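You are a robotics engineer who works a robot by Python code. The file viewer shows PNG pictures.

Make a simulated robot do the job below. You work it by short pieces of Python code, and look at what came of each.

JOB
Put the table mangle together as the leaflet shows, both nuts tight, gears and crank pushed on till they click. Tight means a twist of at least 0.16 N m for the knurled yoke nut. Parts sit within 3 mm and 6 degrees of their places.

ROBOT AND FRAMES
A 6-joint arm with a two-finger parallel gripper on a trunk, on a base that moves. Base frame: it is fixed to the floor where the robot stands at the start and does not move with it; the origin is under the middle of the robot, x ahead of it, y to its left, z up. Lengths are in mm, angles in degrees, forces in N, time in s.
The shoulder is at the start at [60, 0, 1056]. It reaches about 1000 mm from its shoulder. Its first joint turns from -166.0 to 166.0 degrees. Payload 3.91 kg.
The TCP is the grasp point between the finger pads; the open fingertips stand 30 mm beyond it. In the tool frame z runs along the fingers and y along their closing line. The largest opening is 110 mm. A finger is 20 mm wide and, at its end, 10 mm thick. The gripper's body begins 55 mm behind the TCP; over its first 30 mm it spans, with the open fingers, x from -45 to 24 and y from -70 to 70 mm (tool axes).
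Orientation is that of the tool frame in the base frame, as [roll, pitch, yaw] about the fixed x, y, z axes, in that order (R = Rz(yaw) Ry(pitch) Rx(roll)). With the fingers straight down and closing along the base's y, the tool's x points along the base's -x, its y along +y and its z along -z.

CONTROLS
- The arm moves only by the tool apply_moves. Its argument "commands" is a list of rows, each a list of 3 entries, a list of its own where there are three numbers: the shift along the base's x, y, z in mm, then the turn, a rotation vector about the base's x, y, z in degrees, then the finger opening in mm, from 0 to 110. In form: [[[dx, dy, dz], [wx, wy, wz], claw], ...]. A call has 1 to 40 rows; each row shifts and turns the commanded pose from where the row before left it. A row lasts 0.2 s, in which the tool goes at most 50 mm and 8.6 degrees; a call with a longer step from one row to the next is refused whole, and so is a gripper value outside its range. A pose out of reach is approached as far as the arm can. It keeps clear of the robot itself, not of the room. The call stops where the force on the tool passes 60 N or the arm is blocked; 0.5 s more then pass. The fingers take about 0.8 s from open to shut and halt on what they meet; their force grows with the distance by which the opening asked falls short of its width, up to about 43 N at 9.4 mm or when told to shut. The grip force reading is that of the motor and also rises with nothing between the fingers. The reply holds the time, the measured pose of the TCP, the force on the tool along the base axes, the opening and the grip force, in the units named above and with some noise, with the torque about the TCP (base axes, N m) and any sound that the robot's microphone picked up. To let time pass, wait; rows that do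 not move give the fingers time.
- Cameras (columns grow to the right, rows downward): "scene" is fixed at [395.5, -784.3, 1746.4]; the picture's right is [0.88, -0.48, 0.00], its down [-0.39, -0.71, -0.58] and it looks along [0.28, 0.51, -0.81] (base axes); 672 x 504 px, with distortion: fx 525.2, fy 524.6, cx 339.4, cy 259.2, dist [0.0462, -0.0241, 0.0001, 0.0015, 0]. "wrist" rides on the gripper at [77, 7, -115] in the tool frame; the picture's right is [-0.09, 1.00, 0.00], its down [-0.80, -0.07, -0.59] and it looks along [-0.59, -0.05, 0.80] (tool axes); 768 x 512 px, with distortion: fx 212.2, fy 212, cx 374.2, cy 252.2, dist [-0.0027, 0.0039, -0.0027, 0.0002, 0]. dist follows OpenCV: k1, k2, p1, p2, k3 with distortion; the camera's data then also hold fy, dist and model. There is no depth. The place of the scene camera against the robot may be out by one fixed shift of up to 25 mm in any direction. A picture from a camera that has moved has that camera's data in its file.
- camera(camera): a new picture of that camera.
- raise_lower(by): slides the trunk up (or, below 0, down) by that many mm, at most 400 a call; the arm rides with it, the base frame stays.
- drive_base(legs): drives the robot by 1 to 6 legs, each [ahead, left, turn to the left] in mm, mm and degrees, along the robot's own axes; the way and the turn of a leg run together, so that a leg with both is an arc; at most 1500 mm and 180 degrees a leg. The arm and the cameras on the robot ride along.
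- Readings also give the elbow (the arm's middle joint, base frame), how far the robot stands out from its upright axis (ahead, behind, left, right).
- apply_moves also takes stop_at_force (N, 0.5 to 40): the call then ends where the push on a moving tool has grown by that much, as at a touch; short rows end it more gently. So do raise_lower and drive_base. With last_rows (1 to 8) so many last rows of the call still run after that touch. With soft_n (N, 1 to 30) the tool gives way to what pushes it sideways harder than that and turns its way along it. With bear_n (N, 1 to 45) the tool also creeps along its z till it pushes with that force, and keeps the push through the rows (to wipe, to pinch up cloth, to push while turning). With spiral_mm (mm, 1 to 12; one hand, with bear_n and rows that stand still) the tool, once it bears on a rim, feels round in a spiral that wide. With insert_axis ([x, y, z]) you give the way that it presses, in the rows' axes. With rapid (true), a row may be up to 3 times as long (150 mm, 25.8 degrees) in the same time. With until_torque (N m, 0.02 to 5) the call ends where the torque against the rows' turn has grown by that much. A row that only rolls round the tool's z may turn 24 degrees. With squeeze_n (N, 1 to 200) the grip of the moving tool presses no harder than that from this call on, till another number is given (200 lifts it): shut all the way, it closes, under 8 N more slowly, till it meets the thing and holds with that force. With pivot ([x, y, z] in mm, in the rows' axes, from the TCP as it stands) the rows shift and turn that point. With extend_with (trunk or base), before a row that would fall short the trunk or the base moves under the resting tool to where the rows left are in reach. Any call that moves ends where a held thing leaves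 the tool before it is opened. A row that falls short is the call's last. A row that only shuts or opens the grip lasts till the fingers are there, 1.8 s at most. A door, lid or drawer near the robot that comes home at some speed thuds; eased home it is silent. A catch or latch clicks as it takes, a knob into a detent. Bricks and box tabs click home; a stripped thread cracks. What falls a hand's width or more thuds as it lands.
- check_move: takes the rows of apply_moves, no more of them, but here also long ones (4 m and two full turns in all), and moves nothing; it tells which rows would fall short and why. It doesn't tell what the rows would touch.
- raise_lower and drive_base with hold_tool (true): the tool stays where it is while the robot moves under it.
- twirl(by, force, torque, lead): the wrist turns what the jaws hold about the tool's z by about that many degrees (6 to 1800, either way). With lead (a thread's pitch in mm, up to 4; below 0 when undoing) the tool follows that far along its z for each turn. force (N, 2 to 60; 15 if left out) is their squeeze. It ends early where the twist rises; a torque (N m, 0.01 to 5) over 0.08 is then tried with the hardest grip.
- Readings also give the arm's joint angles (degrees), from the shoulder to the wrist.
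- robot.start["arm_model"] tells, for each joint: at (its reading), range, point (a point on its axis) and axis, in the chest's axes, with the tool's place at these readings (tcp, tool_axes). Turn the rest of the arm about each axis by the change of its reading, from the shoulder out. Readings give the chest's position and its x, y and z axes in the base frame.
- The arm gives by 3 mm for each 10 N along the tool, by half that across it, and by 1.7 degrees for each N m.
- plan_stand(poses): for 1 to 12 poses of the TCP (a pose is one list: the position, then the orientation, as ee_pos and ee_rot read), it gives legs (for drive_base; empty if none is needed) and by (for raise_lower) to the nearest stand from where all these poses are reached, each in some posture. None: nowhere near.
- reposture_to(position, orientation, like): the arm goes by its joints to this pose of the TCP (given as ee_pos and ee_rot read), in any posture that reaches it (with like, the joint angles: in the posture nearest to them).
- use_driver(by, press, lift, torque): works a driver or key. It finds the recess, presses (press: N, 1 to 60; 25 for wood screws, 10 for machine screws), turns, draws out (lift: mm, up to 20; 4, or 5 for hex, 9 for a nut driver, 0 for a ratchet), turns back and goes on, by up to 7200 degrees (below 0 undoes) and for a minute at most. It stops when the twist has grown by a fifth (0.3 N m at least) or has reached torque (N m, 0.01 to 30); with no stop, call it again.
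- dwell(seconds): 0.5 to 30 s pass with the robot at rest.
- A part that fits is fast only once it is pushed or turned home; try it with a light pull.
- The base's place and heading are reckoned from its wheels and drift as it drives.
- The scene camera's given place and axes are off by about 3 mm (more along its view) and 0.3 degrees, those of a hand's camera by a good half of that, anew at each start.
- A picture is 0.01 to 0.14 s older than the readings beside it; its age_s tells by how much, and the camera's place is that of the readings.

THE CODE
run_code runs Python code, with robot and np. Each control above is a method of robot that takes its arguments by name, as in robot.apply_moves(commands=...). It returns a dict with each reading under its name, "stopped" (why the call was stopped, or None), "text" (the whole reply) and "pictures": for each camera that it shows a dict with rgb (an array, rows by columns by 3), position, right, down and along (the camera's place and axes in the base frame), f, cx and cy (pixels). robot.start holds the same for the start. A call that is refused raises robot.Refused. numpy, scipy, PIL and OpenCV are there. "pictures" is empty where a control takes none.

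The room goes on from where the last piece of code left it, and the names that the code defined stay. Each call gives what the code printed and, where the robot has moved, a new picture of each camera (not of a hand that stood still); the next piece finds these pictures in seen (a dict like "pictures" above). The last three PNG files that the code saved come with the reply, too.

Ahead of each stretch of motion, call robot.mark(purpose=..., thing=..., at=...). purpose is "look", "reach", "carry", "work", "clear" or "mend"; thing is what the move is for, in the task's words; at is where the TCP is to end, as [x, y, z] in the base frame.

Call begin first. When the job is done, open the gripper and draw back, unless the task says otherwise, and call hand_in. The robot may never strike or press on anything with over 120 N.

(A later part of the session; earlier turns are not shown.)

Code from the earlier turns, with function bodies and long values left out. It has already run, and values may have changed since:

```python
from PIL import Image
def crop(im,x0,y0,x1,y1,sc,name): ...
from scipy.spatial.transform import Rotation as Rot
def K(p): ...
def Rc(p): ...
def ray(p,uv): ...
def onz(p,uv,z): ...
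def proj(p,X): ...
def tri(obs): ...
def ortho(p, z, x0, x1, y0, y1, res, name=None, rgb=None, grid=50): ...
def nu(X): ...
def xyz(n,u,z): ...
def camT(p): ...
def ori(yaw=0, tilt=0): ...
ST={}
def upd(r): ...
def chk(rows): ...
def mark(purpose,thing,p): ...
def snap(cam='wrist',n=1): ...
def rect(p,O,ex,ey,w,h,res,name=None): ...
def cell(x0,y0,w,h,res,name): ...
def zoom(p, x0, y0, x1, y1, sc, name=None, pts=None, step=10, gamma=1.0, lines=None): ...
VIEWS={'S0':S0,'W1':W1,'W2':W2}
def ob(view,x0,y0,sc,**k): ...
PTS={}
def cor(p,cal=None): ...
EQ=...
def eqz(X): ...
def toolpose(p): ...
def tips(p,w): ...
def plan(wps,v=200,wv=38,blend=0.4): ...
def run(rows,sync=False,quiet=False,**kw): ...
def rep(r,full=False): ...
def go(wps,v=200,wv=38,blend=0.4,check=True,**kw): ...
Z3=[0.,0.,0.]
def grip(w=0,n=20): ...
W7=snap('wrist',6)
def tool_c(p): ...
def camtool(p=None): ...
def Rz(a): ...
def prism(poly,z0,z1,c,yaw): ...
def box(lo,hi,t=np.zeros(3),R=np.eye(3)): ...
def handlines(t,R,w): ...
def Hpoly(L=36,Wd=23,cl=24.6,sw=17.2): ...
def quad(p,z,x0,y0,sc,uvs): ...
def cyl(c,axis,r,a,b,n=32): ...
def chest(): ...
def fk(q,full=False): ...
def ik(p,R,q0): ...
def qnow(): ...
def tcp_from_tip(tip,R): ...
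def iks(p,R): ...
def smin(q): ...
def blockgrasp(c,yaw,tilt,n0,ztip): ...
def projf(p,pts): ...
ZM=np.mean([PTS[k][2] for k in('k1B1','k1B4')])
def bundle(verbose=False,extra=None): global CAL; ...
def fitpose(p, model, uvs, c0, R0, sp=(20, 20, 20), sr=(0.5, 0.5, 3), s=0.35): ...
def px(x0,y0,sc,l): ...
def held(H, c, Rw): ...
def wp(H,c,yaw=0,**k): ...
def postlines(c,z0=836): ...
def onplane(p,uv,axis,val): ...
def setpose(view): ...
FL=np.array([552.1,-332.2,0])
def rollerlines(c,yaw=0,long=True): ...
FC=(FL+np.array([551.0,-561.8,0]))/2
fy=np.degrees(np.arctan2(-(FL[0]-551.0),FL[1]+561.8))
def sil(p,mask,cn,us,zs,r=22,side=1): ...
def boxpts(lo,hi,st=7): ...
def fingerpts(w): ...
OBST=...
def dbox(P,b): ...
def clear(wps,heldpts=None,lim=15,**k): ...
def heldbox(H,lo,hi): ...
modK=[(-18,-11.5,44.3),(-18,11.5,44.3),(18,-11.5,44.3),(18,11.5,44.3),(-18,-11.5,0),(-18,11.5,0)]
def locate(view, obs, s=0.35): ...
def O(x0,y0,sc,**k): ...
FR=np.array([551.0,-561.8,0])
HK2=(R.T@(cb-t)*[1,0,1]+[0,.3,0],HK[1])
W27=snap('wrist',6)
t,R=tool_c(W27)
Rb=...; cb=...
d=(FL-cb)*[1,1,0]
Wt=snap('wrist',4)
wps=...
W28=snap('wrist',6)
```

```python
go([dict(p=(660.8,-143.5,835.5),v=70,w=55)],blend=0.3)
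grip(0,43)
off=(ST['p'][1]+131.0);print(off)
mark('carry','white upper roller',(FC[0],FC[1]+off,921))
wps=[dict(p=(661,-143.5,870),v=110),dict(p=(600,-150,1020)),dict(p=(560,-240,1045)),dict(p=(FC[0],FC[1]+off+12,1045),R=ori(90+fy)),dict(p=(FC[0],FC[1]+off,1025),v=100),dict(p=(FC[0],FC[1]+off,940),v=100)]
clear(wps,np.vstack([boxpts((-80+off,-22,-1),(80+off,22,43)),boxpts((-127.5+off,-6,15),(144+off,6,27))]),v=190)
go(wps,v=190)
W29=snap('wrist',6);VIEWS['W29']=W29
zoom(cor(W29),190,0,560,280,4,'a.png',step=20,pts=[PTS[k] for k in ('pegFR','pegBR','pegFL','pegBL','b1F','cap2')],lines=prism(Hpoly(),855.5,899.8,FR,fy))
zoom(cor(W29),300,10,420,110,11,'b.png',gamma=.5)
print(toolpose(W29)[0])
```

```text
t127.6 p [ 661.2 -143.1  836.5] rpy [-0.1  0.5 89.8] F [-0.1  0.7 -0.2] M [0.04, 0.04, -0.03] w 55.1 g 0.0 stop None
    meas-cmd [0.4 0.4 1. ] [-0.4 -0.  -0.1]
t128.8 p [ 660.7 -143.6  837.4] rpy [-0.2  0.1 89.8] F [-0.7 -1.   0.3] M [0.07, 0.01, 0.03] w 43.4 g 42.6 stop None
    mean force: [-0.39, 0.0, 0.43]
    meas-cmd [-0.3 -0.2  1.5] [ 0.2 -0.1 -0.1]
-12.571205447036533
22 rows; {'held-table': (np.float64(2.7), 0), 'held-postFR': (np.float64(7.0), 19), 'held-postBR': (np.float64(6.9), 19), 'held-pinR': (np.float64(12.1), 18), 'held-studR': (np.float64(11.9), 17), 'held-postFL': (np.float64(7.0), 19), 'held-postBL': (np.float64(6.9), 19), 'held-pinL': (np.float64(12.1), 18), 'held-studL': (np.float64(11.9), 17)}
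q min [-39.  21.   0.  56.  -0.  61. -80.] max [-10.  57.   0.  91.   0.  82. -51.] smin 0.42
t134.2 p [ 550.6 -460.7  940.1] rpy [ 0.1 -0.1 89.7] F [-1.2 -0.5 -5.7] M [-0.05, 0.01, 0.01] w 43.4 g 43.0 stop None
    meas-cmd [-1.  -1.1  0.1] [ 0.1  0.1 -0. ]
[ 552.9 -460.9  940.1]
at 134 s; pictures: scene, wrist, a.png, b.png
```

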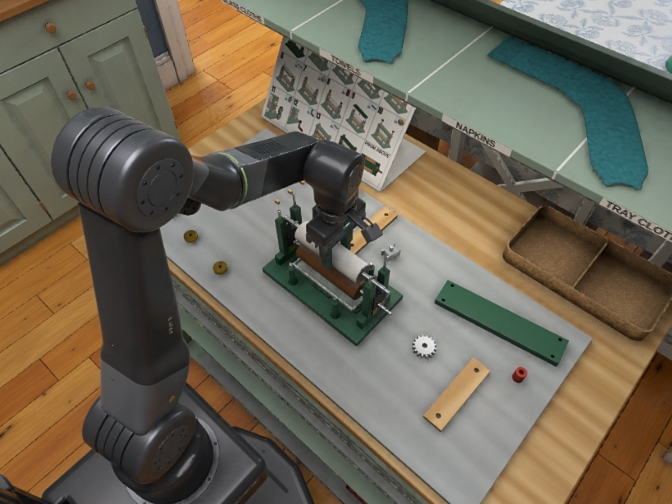

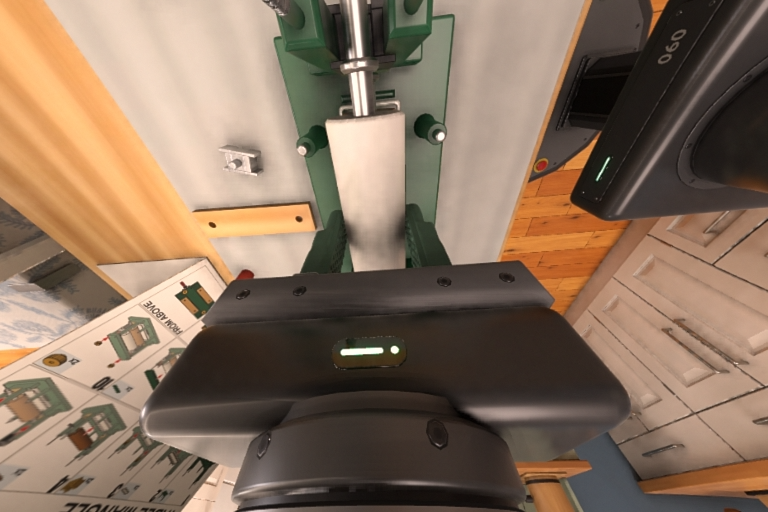

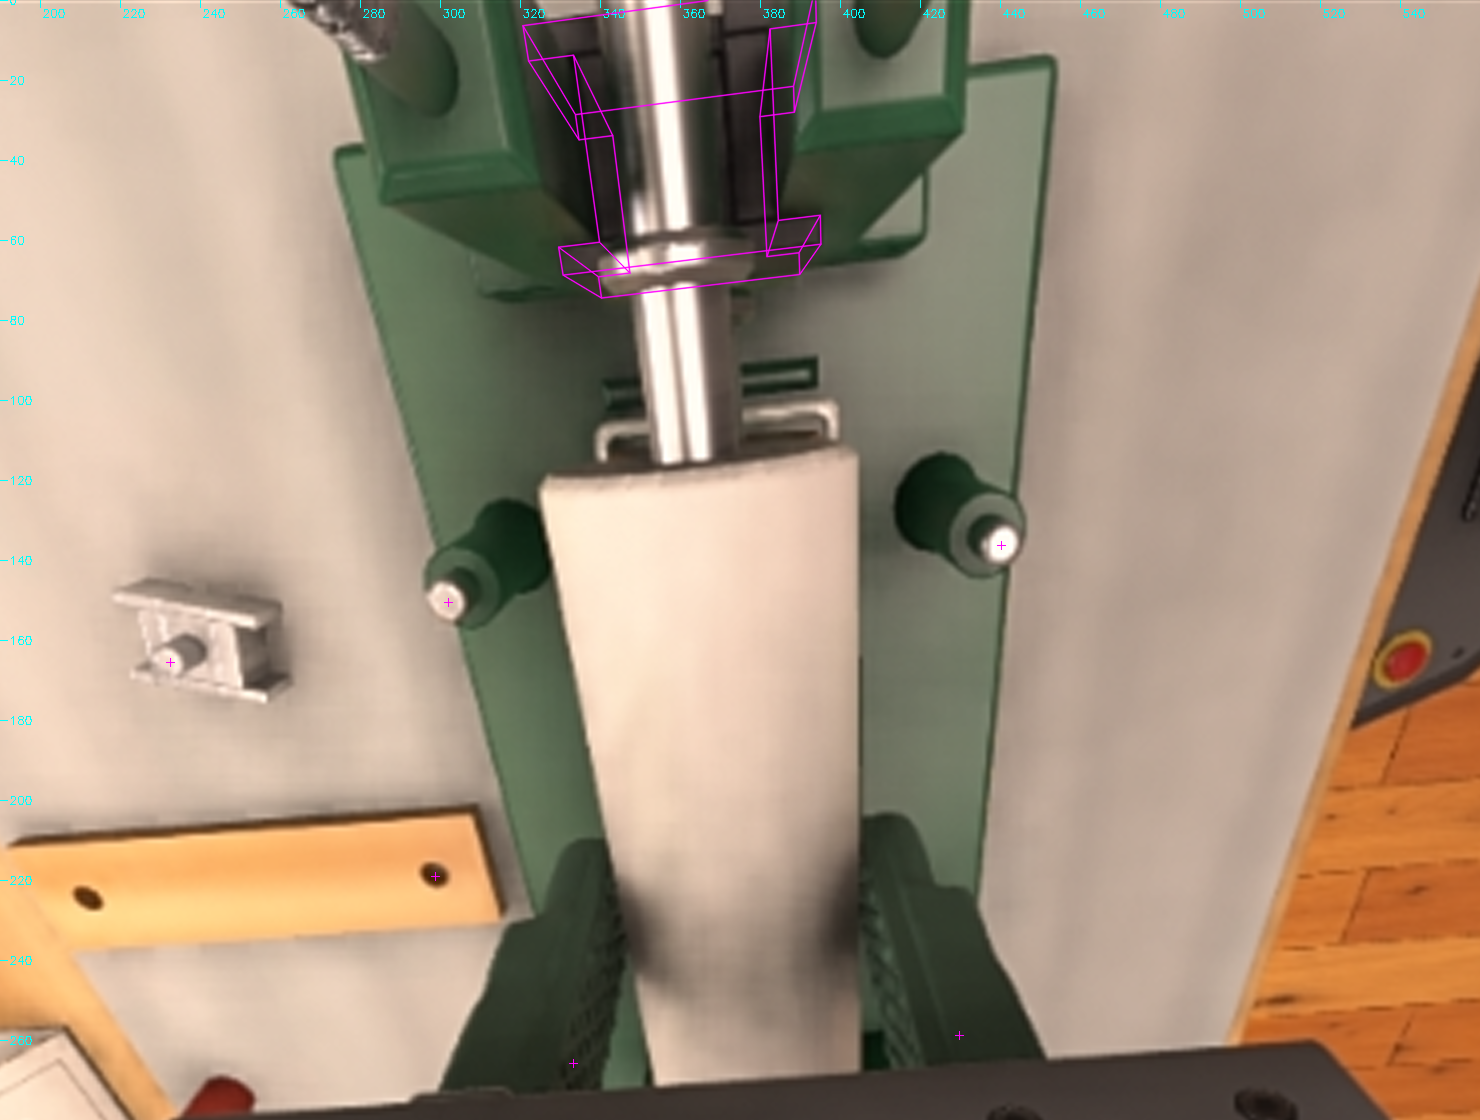

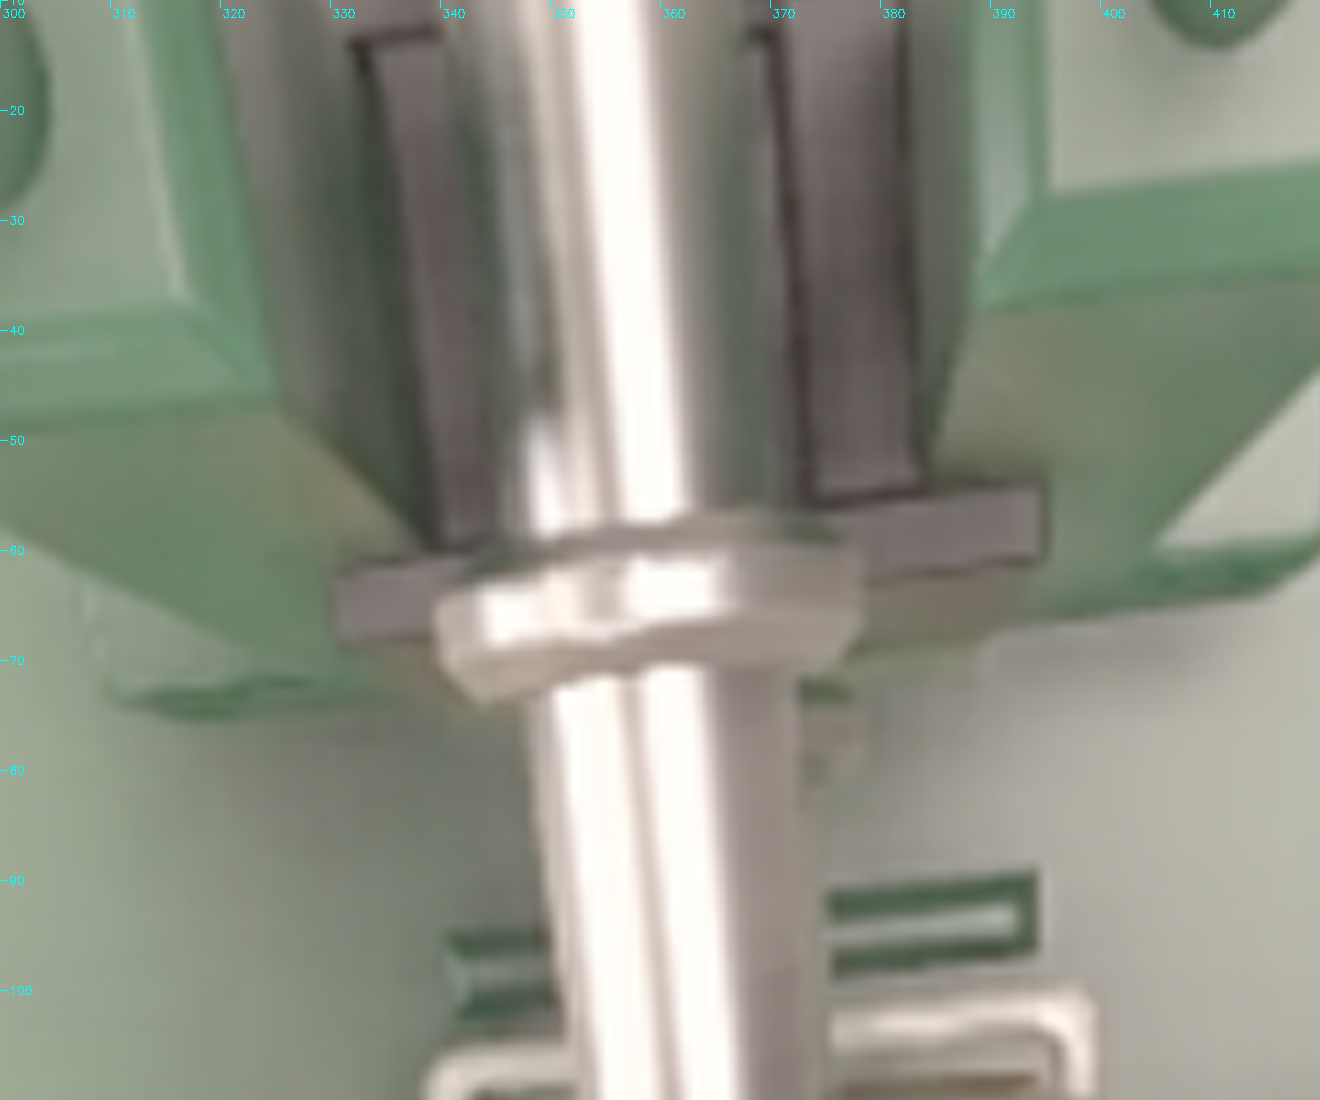

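```python
locate(W29,O(190,0,4,pegFR=(1000,544),pegBR=(446,601),b1F=(434,874),b1B=(88,898),cap2=(171,662)))
c=cor(W29);t,R=tool_c(W29);za=t[2]-22
print('tool',t)
print('block',[onz(c,uv,899.8) for uv in px(300,10,11,[(337,640),(1045,557)])])
print('collar rim',[onz(c,uv,za+9.5) for uv in px(300,10,11,[(660,553),(665,628)])])
print('collar',[onz(c,uv,za) for uv in px(300,10,11,[(433,635),(863,590)])])
print('lower collar',onz(c,(300+830/11,10+755/11),855.5))
```

```text
dv [-0.2, 0.1, 0.24, -0.03, 0.01, -0.02] res [0.1 0.2 0.2 0.3 0.5]
tool [ 552.7 -460.8  940.4]
block [array([ 568.9, -550.4,  899.8]), array([ 532.9, -550.2,  899.8])]
collar rim [array([ 551.1, -549.5,  927.9]), array([ 551.2, -547.2,  927.9])]
collar [array([ 561.9, -548.6,  918.4]), array([ 542.6, -548.3,  918.4])]
lower collar [ 543.6 -545.4  855.5]
at 134 s; pictures: none, as the robot has not moved
```

```python
r=go([dict(d=(-1.0,1.3,-7),v=15),dict(d=(0,0,-15),v=10)],blend=0.2,stop_at_force=9)
Wt=snap('wrist',4);c=cor(Wt);print(toolpose(Wt)[0])
zoom(c,300,10,420,110,9,'b.png',gamma=.5)
```

```text
t137.1 p [ 549.5 -459.2  922.8] rpy [ 0.2  0.2 89.9] F [ 0.5 -0.4 -3.4] M [-0.28, -0.03, 0.04] w 43.4 g 43.1 stop stopped in row 11: the force on the tool changed by as much as was asked; the commanded pose now lies on the row's line, as far along as the tool got
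    stopped in row 11: the force on the tool changed by as much as was asked; the commanded pose now lies on the row's line, as far along as the tool got
    meas-cmd [-1.  -0.9  4.8] [-0.2  0.2  0.2]
[ 552.5 -459.3  923.2]
at 137 s; pictures: scene, wrist, b.png
```

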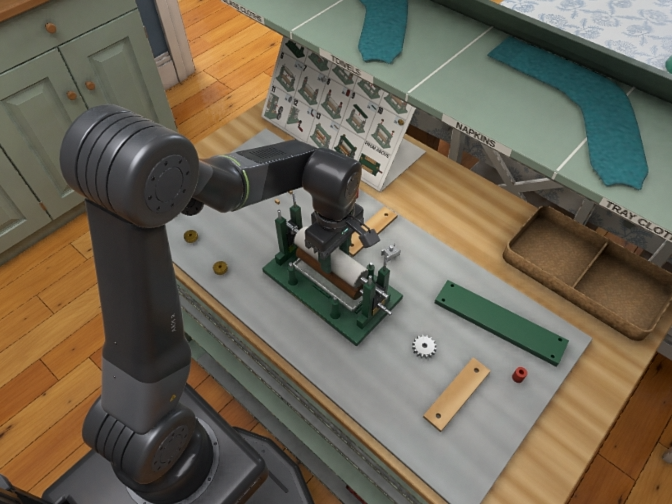

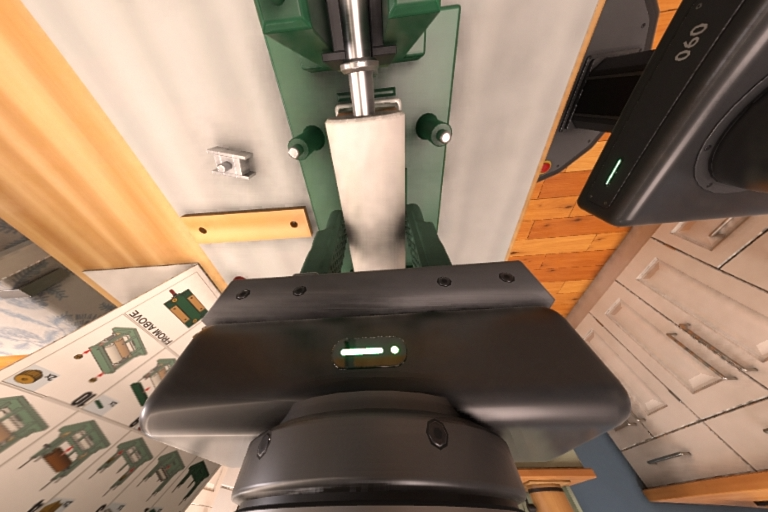

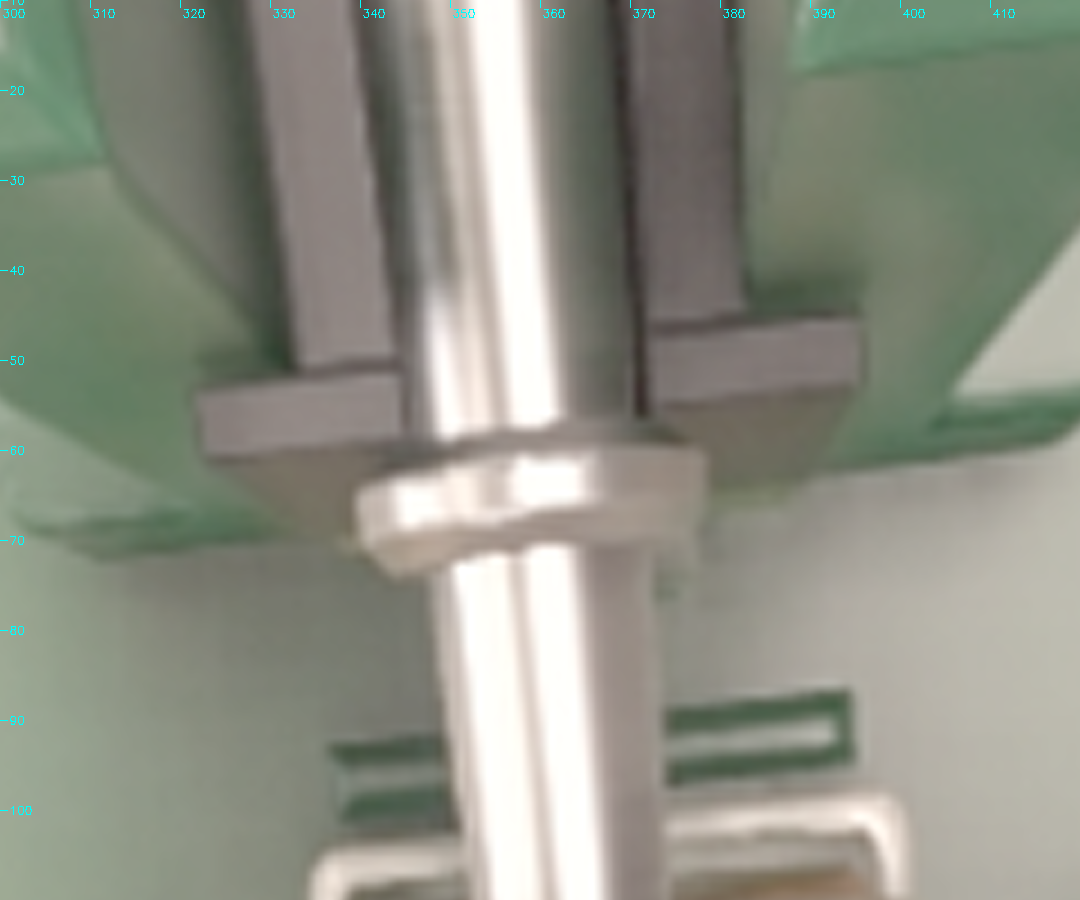

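```python
go([dict(d=(0,-0.8,-2.0),v=6)],blend=0.2)
mark('clear','white upper roller',(552,-455,1020))
run([[Z3,Z3,60.]])
OBST['rollers']=((529.5,-528,833),(573.5,-366,922));OBST['axles']=((545.5,-605,849.5),(557.5,-319,906))
c1=np.array([610.8,-119.8,ZM]);g,R1=blockgrasp(c1,15,19,-9,802.6)
wps=[dict(p=(551,-458,985),v=150),dict(p=(552,-440,1030),R=ori(84,2),w=52),dict(p=(560,-300,1030),R=ori(55,10)),dict(p=(585,-190,970),R=ori(28,17),w=46),dict(p=g+[0,0,45],R=R1,w=44)]
clear(wps,wv=42);mark('reach','bearing cap',g);go(wps,wv=42)
W30=snap('wrist',6);VIEWS['W30']=W30
a=zoom(cor(W30),340,140,410,220,10,gamma=1.3,lines=prism(Hpoly(),ZM,809.6,c1,15));b=zoom(cor(W30),340,140,410,220,10,gamma=1.3)
Image.fromarray(np.hstack([a,b])).save('b.png');print(toolpose(W30)[0])
S7=snap('scene',8);zoom(cor(S7),270,205,400,335,9,'a.png',gamma=.8,lines=rollerlines((FC[0],FC[1]+.5,899.8),fy,False))
```

```text
t137.8 p [ 549.6 -459.5  922.8] rpy [ 0.2  0.2 89.8] F [-1.2  2.   1.5] M [-0.15, -0.0, 0.03] w 43.4 g 42.6 stop None
    meas-cmd [0.1 0.5 2. ] [-0.  -0.  -0.1]
t138.8 p [ 551.7 -458.8  922. ] rpy [ 0.3  0.2 89.8] F [ 0.7 -0.   0.4] M [0.02, -0.02, -0.01] w 60.4 g 0.0 stop None
    mean force: [-0.06, -0.58, -0.44]
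    meas-cmd [2.1 1.  0.5] [ 0.   0.1 -0.1]
16 rows; {'fing-rollers': (np.float64(6.7), 0)}
q min [-45.  21.   0.  82. -15.  39. -80.] max [-10.  43.   0.  92.   5.  74.  40.] smin 0.33
t143.0 p [ 593.7 -124.4  874. ] rpy [ -0.2 -19.2  15.1] F [0. 0. 0.] M [0.01, -0.0, 0.0] w 44.3 g 0.1 stop None
    meas-cmd [ 1.   0.2 -2. ] [-0.1 -0.2  0. ]
[ 595.8 -123.9  873.4]
at 143 s; pictures: scene, wrist, b.png, a.png
```

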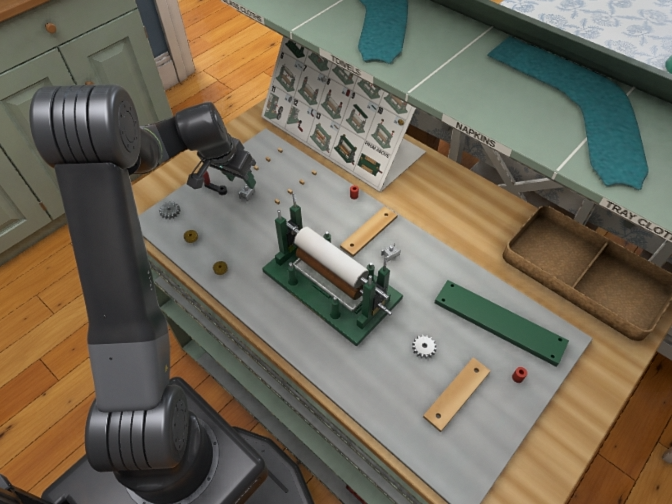

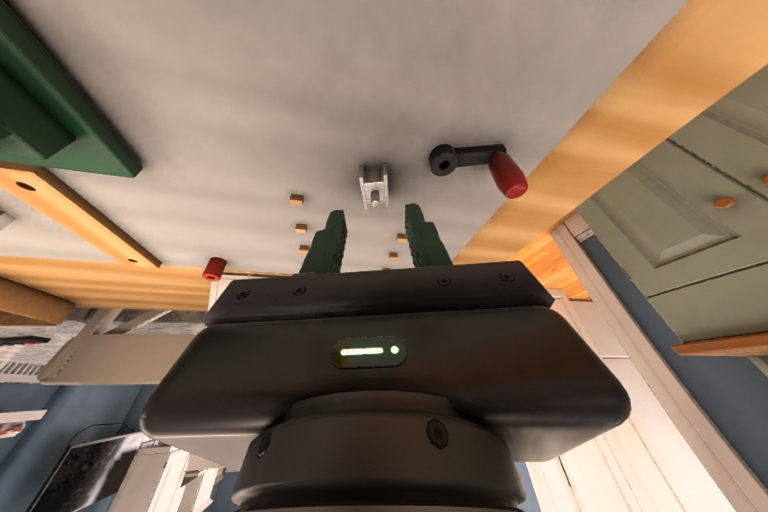

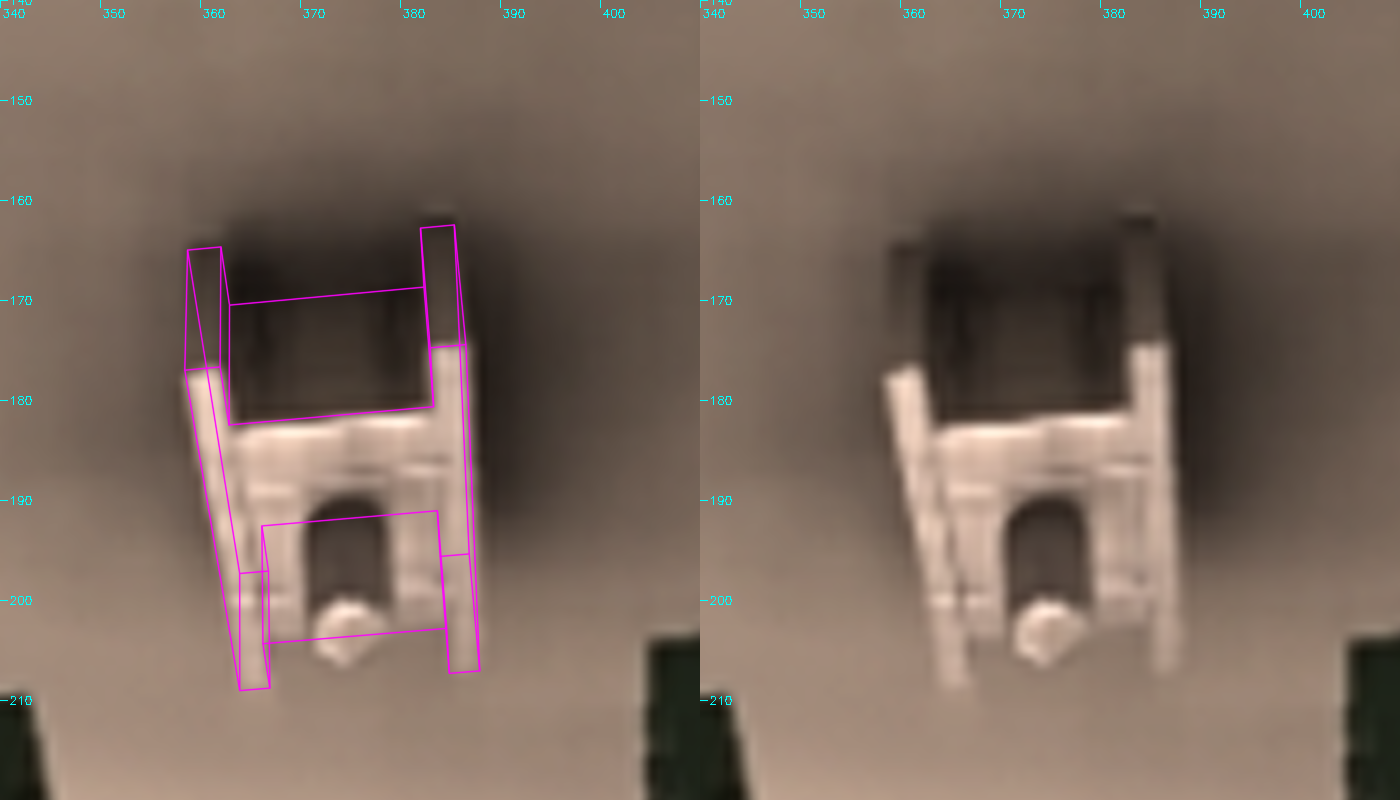

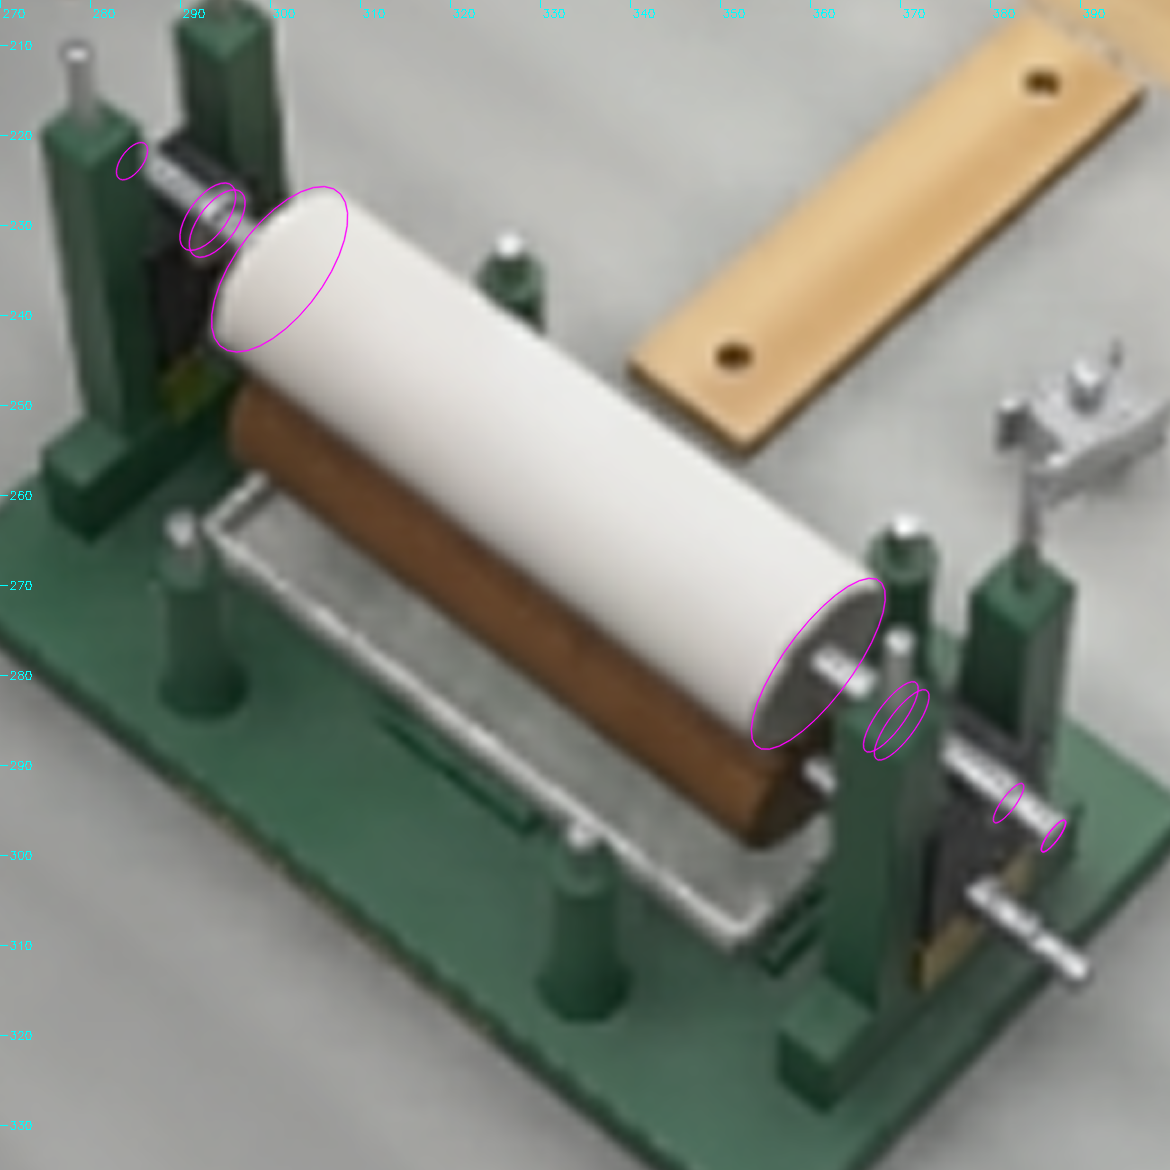

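```python
go([dict(p=g,v=70,w=38)],blend=0.3)
grip(0,35)
Wg=snap('wrist',6)
t,R=toolpose(Wg);t=(t+ST['p'])/2;HC=(R.T@(c1-t)*[1,0,1]+[0,.3,0],R.T@Rz(15));print(t,HC[0])
wps=[wp(HC,(611,-120,840),15),wp(HC,(585,-210,985),8),wp(HC,FL+[4,22,1000],0,v=160),wp(HC,FL+[0,0,994],0,v=70),wp(HC,FL+[0,0,949],0,v=70)]
clear(wps,heldbox(HC,(-18,-11.5,0),(18,11.5,16.5)),lim=15,wv=42)
mark('carry','bearing cap',held(HC,FL+[0,0,899.8],np.eye(3))[0])
go(wps,wv=42)
W31=snap('wrist',6);VIEWS['W31']=W31
a=zoom(cor(W31),345,160,405,270,10,gamma=.8,lines=postlines(FL));b=zoom(cor(W31),345,160,405,270,10,gamma=.8)
Image.fromarray(np.hstack([a,b])).save('a.png')
zoom(cor(W31),60,0,660,280,2.5,'b.png',step=20,pts=[PTS[k] for k in PTS if k[:2] not in('tr','k1','c1')])
print(toolpose(W31)[0])
```

```text
t144.5 p [ 593.4 -123.8  831.2] rpy [ -0.4 -19.1  15.1] F [-0.6  0.1  0.1] M [-0.01, 0.03, 0.01] w 38.1 g 0.0 stop None
    meas-cmd [0.7 0.9 0.2] [-0.3 -0.1 -0. ]
t145.4 p [ 593.5 -123.6  831. ] rpy [ -0.3 -19.3  15.1] F [0.7 0.7 0.1] M [-0.02, -0.02, 0.04] w 22.1 g 31.6 stop None
    mean force: [0.06, 0.02, -0.08]
    meas-cmd [ 0.6  0.8 -0. ] [-0.  -0.2  0. ]
[ 593.5 -124.1  830.1] [-4.7  0.3 40.8]
16 rows; {'fing-table': (np.float64(11.3), 0), 'fing-postFL': (np.float64(12.6), 15), 'fing-pinL': (np.float64(7.8), 14), 'held-table': (np.float64(6.0), 0), 'held-postFL': (np.float64(7.0), 15), 'held-postBL': (np.float64(7.0), 15), 'held-pinL': (np.float64(-0.0), 15), 'held-studL': (np.float64(-0.1), 12)}
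q min [-44.  15.   0.  82. -17.  35.  37.] max [-30.  47.   0. 100. -12.  55.  42.] smin 0.29
t149.6 p [ 534.3 -330.5  985.9] rpy [ -0.2 -19.1  -0.2] F [-0.2  0.6 -1.2] M [-0.01, 0.03, -0.01] w 22.1 g 31.8 stop None
    meas-cmd [ 0.   1.8 -0.1] [ 0.   0.1 -0.2]
[ 535.4 -332.5  986. ]
at 150 s; pictures: scene, wrist, a.png, b.png
```

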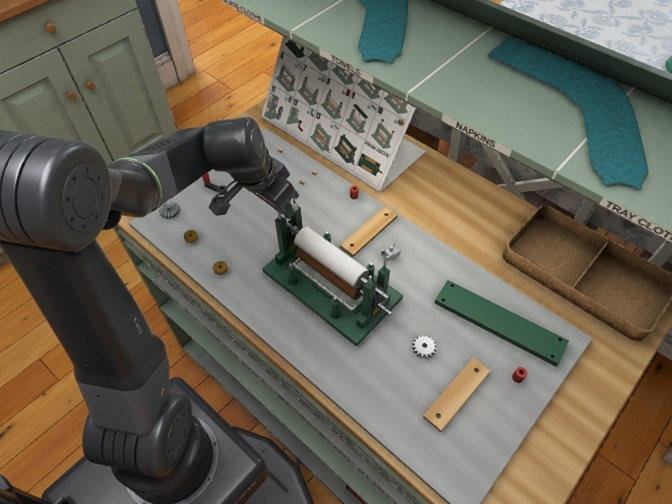

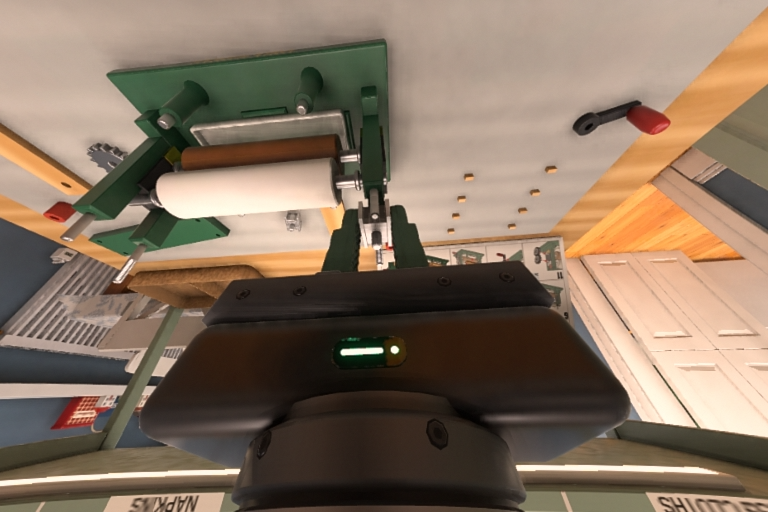

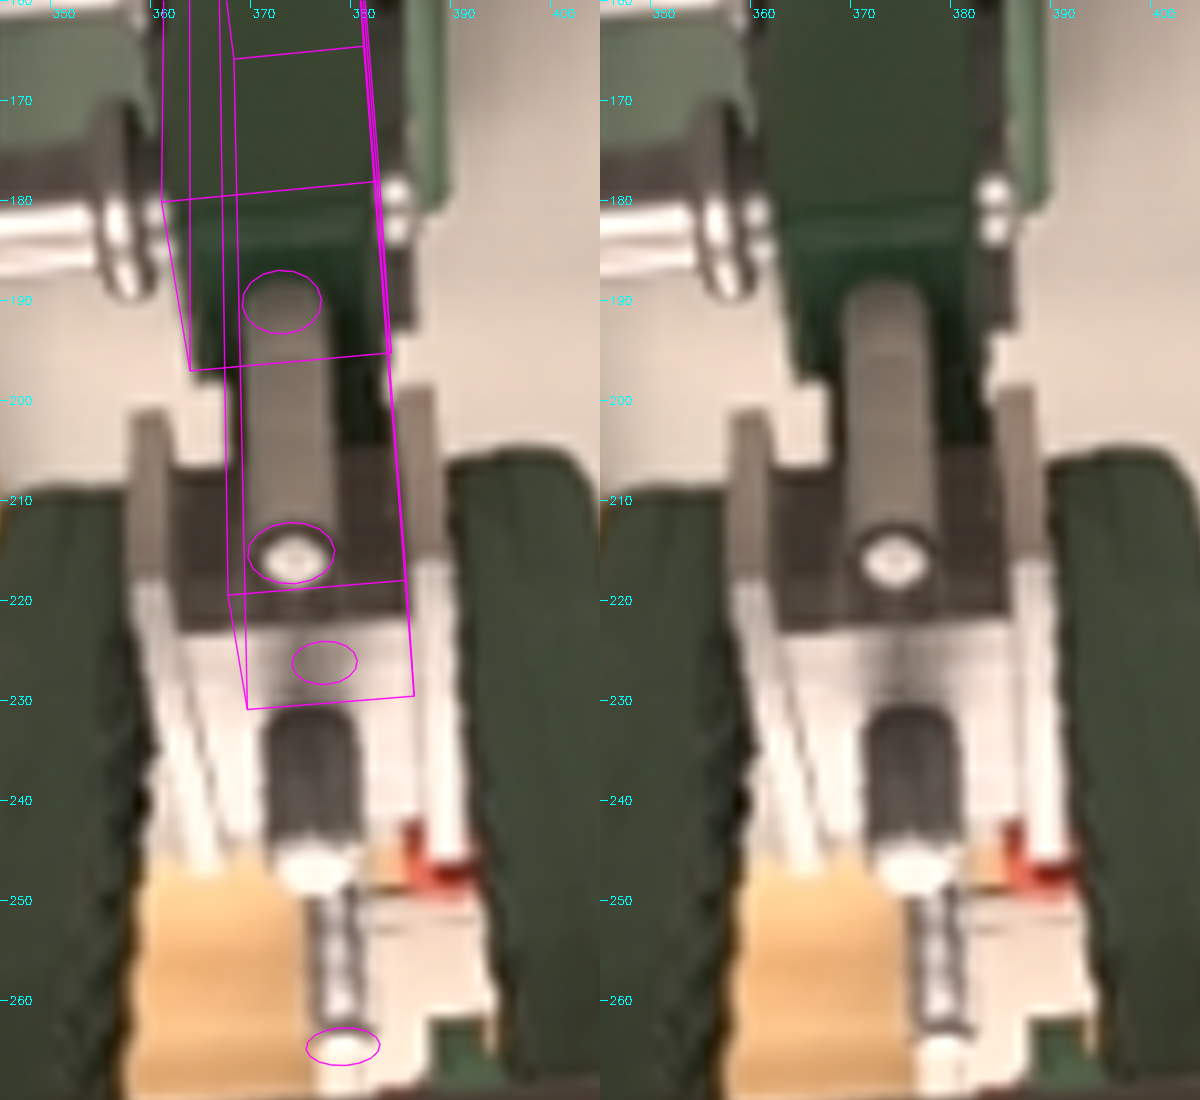

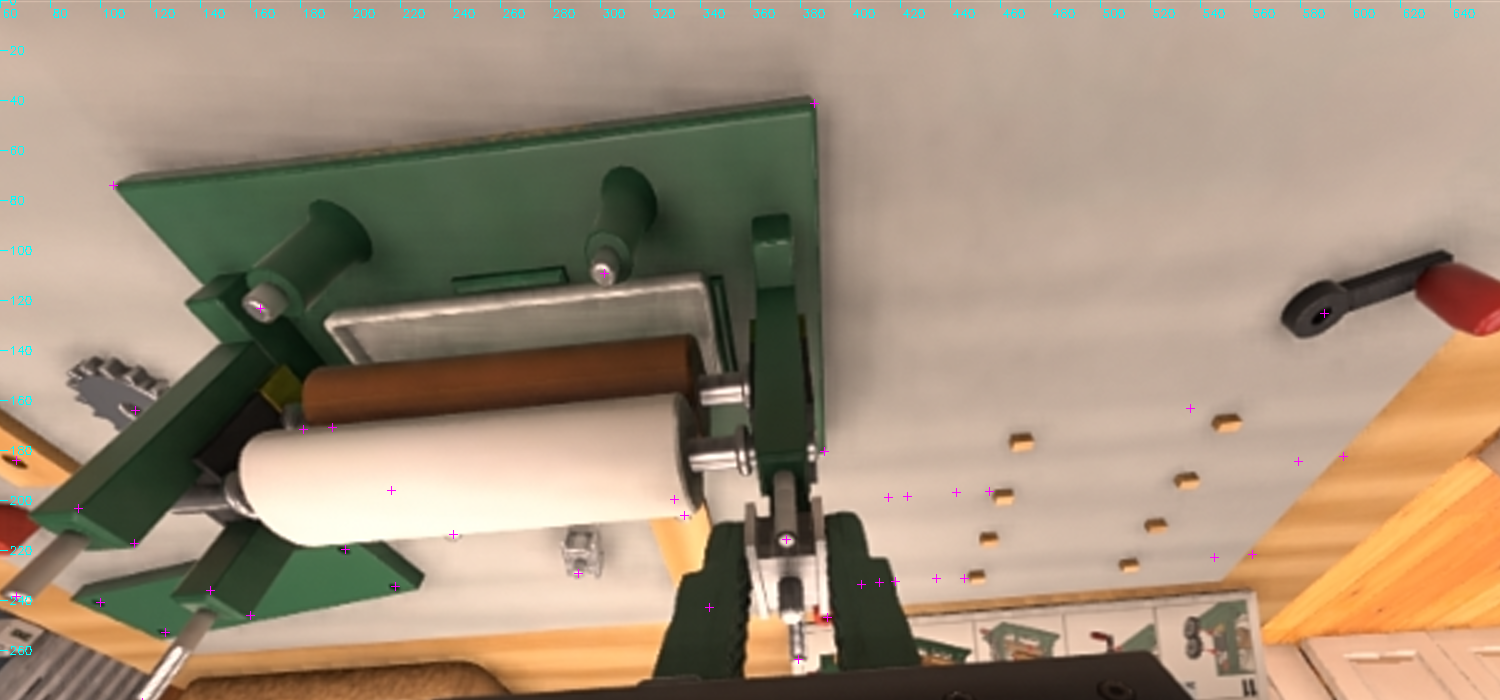

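```python
locate(W31,{**O(345,160,10,pinFL=(294,560)),**O(60,0,2.5,pegFR=(260,308),pegFL=(604,274),pinFR=(14,596),b2B=(15,461),crank=(1322,316),yFR=(102,603),yBL=(396,587))})
t,R=tool_c(W31)
modC=[(-18,-11.5,16.6),(-18,11.5,16.6),(18,-11.5,16.6),(18,11.5,16.6),(-18,-11.5,0),(-18,11.5,0)]
cb,Rb=fitpose(cor(W31),modC,px(345,160,10,[(131,582),(452,560),(190,876),(470,861),(130,409),(434,385)]),t+R@HC[0],R@HC[1],sp=(.7,.7,.7))
print(cb,t+R@HC[0],Rot.from_matrix(Rb).as_euler('xyz',degrees=True))
d=(FL-cb)*[1,1,0];print(d)
mark('work','bearing cap',t+d-[0,0,cb[2]-899.8])
r=go([dict(d=(d[0]*.8,d[1]*.8,-3),v=12),dict(d=(0,0,-10),v=15),dict(d=(0,0,-(cb[2]-13-897.5)),v=22)],blend=0.2,stop_at_force=8)
```

```text
dv [0.11, 0.15, 0.05, 0.15, 0.02, -0.07] res [0.1 0.3 0.  0.2 0.3 0.4 1.2 0.4]
fit d [-0.57, -0.07, 0.73, 0.05, -0.09, 0.21] res px [0.3 0.6 0.3 0.9 1.  0.8]
[ 552.4 -332.3  949.5] [ 553.  -332.3  948.7] [ 0.  -0.  -0.1]
[-0.3  0.1 -0. ]
t153.2 p [ 533.8 -332.3  938. ] rpy [ -0.2 -19.4  -0.2] F [0.8 0.8 1.7] M [-0.0, -0.06, 0.0] w 22.1 g 31.6 stop stopped in row 15: the force on the tool changed by as much as was asked; the commanded pose now lies on the row's line, as far along as the tool got
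    stopped in row 15: the force on the tool changed by as much as was asked; the commanded pose now lies on the row's line, as far along as the tool got
    meas-cmd [-0.3 -0.7  4. ] [ 0.  -0.3 -0.2]
at 153 s; pictures: scene, wrist
```

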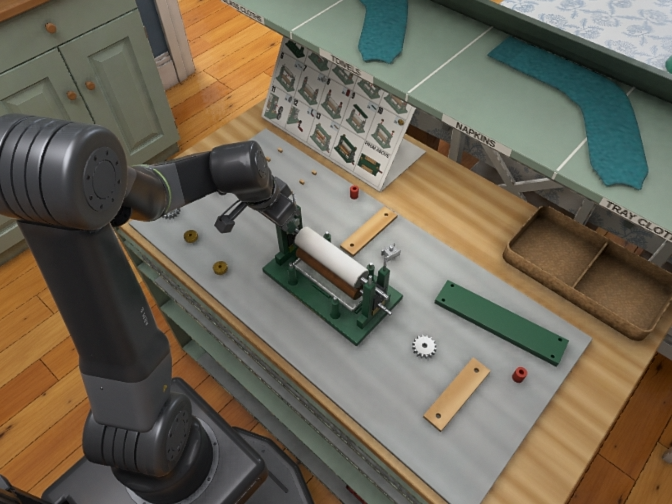

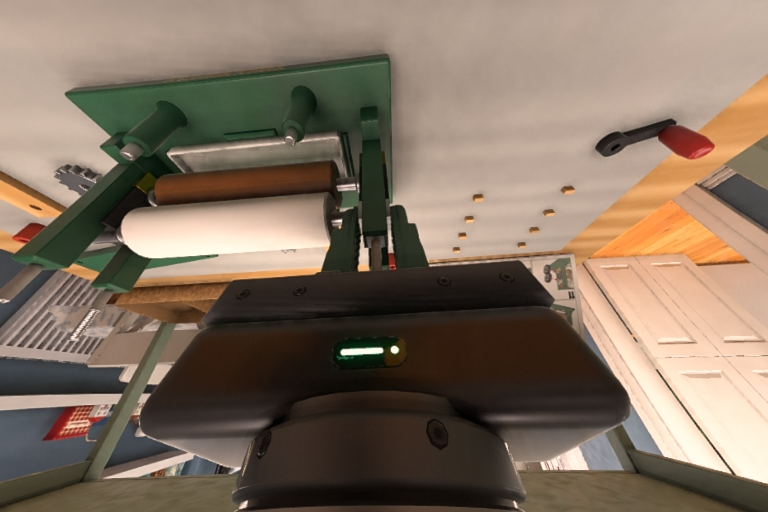

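```python
mark('clear','bearing cap',(530,-332,1020))
run([[Z3,Z3,32.]])
Wt=snap('wrist',4);zoom(cor(Wt),330,150,420,270,8,'c.png',gamma=.6)
c2=quad(cor(W29),809.6,190,0,4,[(261,614),(115,591),(131,680),(270,703)]);quad(cor(W7),809.6,110,120,7,[(522,222),(95,146),(207,390),(592,456)])
```

```text
t154.1 p [ 533.8 -331.9  937.8] rpy [ -0.2 -19.2  -0.2] F [-0.2 -0.  -0.1] M [0.01, 0.02, -0.01] w 32.3 g 0.0 stop None
    mean force: [-0.05, 0.41, 0.83]
    meas-cmd [ 0.   0.4 -0.2] [0.  0.2 0. ]
c [ 699.  -490.8  809.6] len 37.2 23.7 ang -14.5 71.3
c [ 699.8 -490.5  809.6] len 36.6 23.0 ang -15.4 72.3
at 154 s; pictures: scene, wrist, c.png
```

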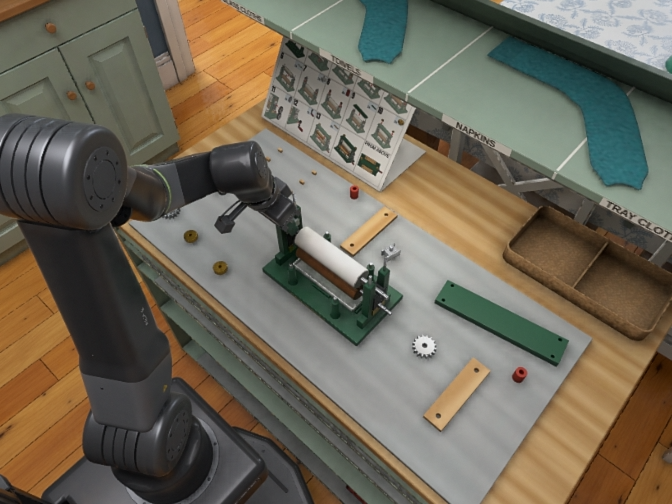

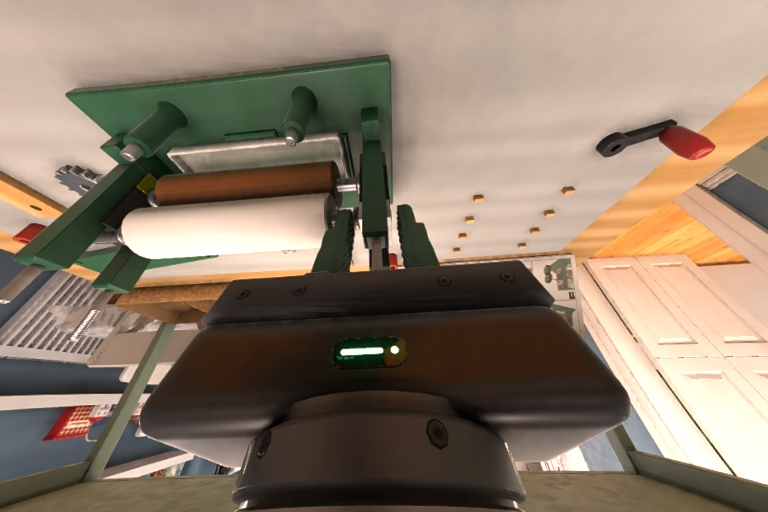

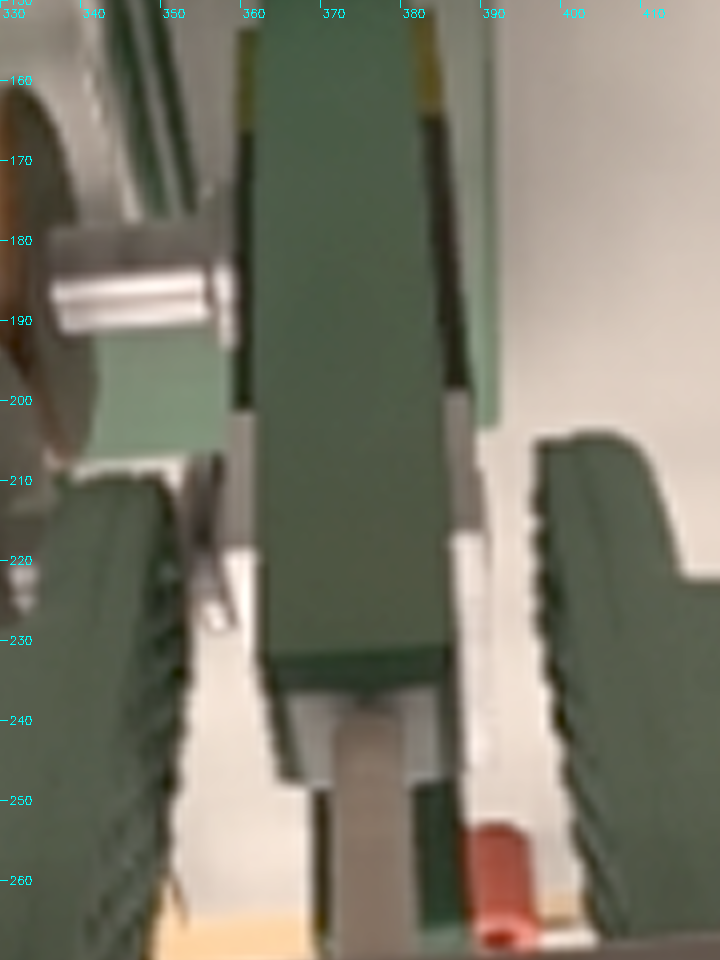

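```python
OBST['rollers']=((529.5,-528,833),(573.5,-366,908));OBST['rollers2']=((535,-528,833),(568,-366,917));OBST['rollers3']=((543,-528,833),(560,-366,922))
c2=np.array([699.5,-490.7,ZM]);g,R2=blockgrasp(c2,-15.5,11,-9,802.6)
wps=[dict(p=(528,-332,1018),v=150),dict(p=(590,-390,1025),R=ori(-5,15),w=40),dict(p=(675,-470,945),R=ori(-13,11),w=44),dict(p=g+[0,0,45],R=R2,w=44,v=150)]
clear(wps+[dict(p=g)],lim=25,wv=42);mark('reach','second bearing cap',g);go(wps,wv=42)
W32=snap('wrist',6);VIEWS['W32']=W32
a=zoom(cor(W32),340,140,410,220,10,gamma=1.3,lines=prism(Hpoly(),ZM,809.6,c2,-15.5));b=zoom(cor(W32),340,140,410,220,10,gamma=1.3)
Image.fromarray(np.hstack([a,b])).save('b.png');print(toolpose(W32)[0])
```

```text
14 rows; {'cam-rollers': (np.float64(15.4), 13), 'cam-rollers2': (np.float64(12.4), 13), 'cam-rollers3': (np.float64(14.5), 13), 'fing-table': (np.float64(7.7), 13), 'fing-postFL': (np.float64(7.9), 0), 'fing-postBL': (np.float64(14.5), 0), 'fing-pinL': (np.float64(10.2), 3), 'fing-studL': (np.float64(9.8), 4), 'fing-rollers': (np.float64(8.0), 0), 'fing-axles': (np.float64(7.8), 0), 'fing-rollers2': (np.float64(7.6), 0), 'fing-rollers3': (np.float64(7.6), 0)}
q min [-31.  16.   0.  77. -16.  39.  24.] max [ -6.  47.   0. 104.  -5.  57.  42.] smin 0.3
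t157.3 p [ 685.8 -487.1  876.4] rpy [  0.1 -11.  -15.2] F [0.2 1.  0.1] M [-0.02, -0.02, -0.01] w 44.2 g 0.1 stop None
    meas-cmd [ 0.5 -0.3 -0.6] [ 0.1 -0.   0.3]
[ 685.8 -488.   874.8]
at 157 s; pictures: scene, wrist, b.png
```

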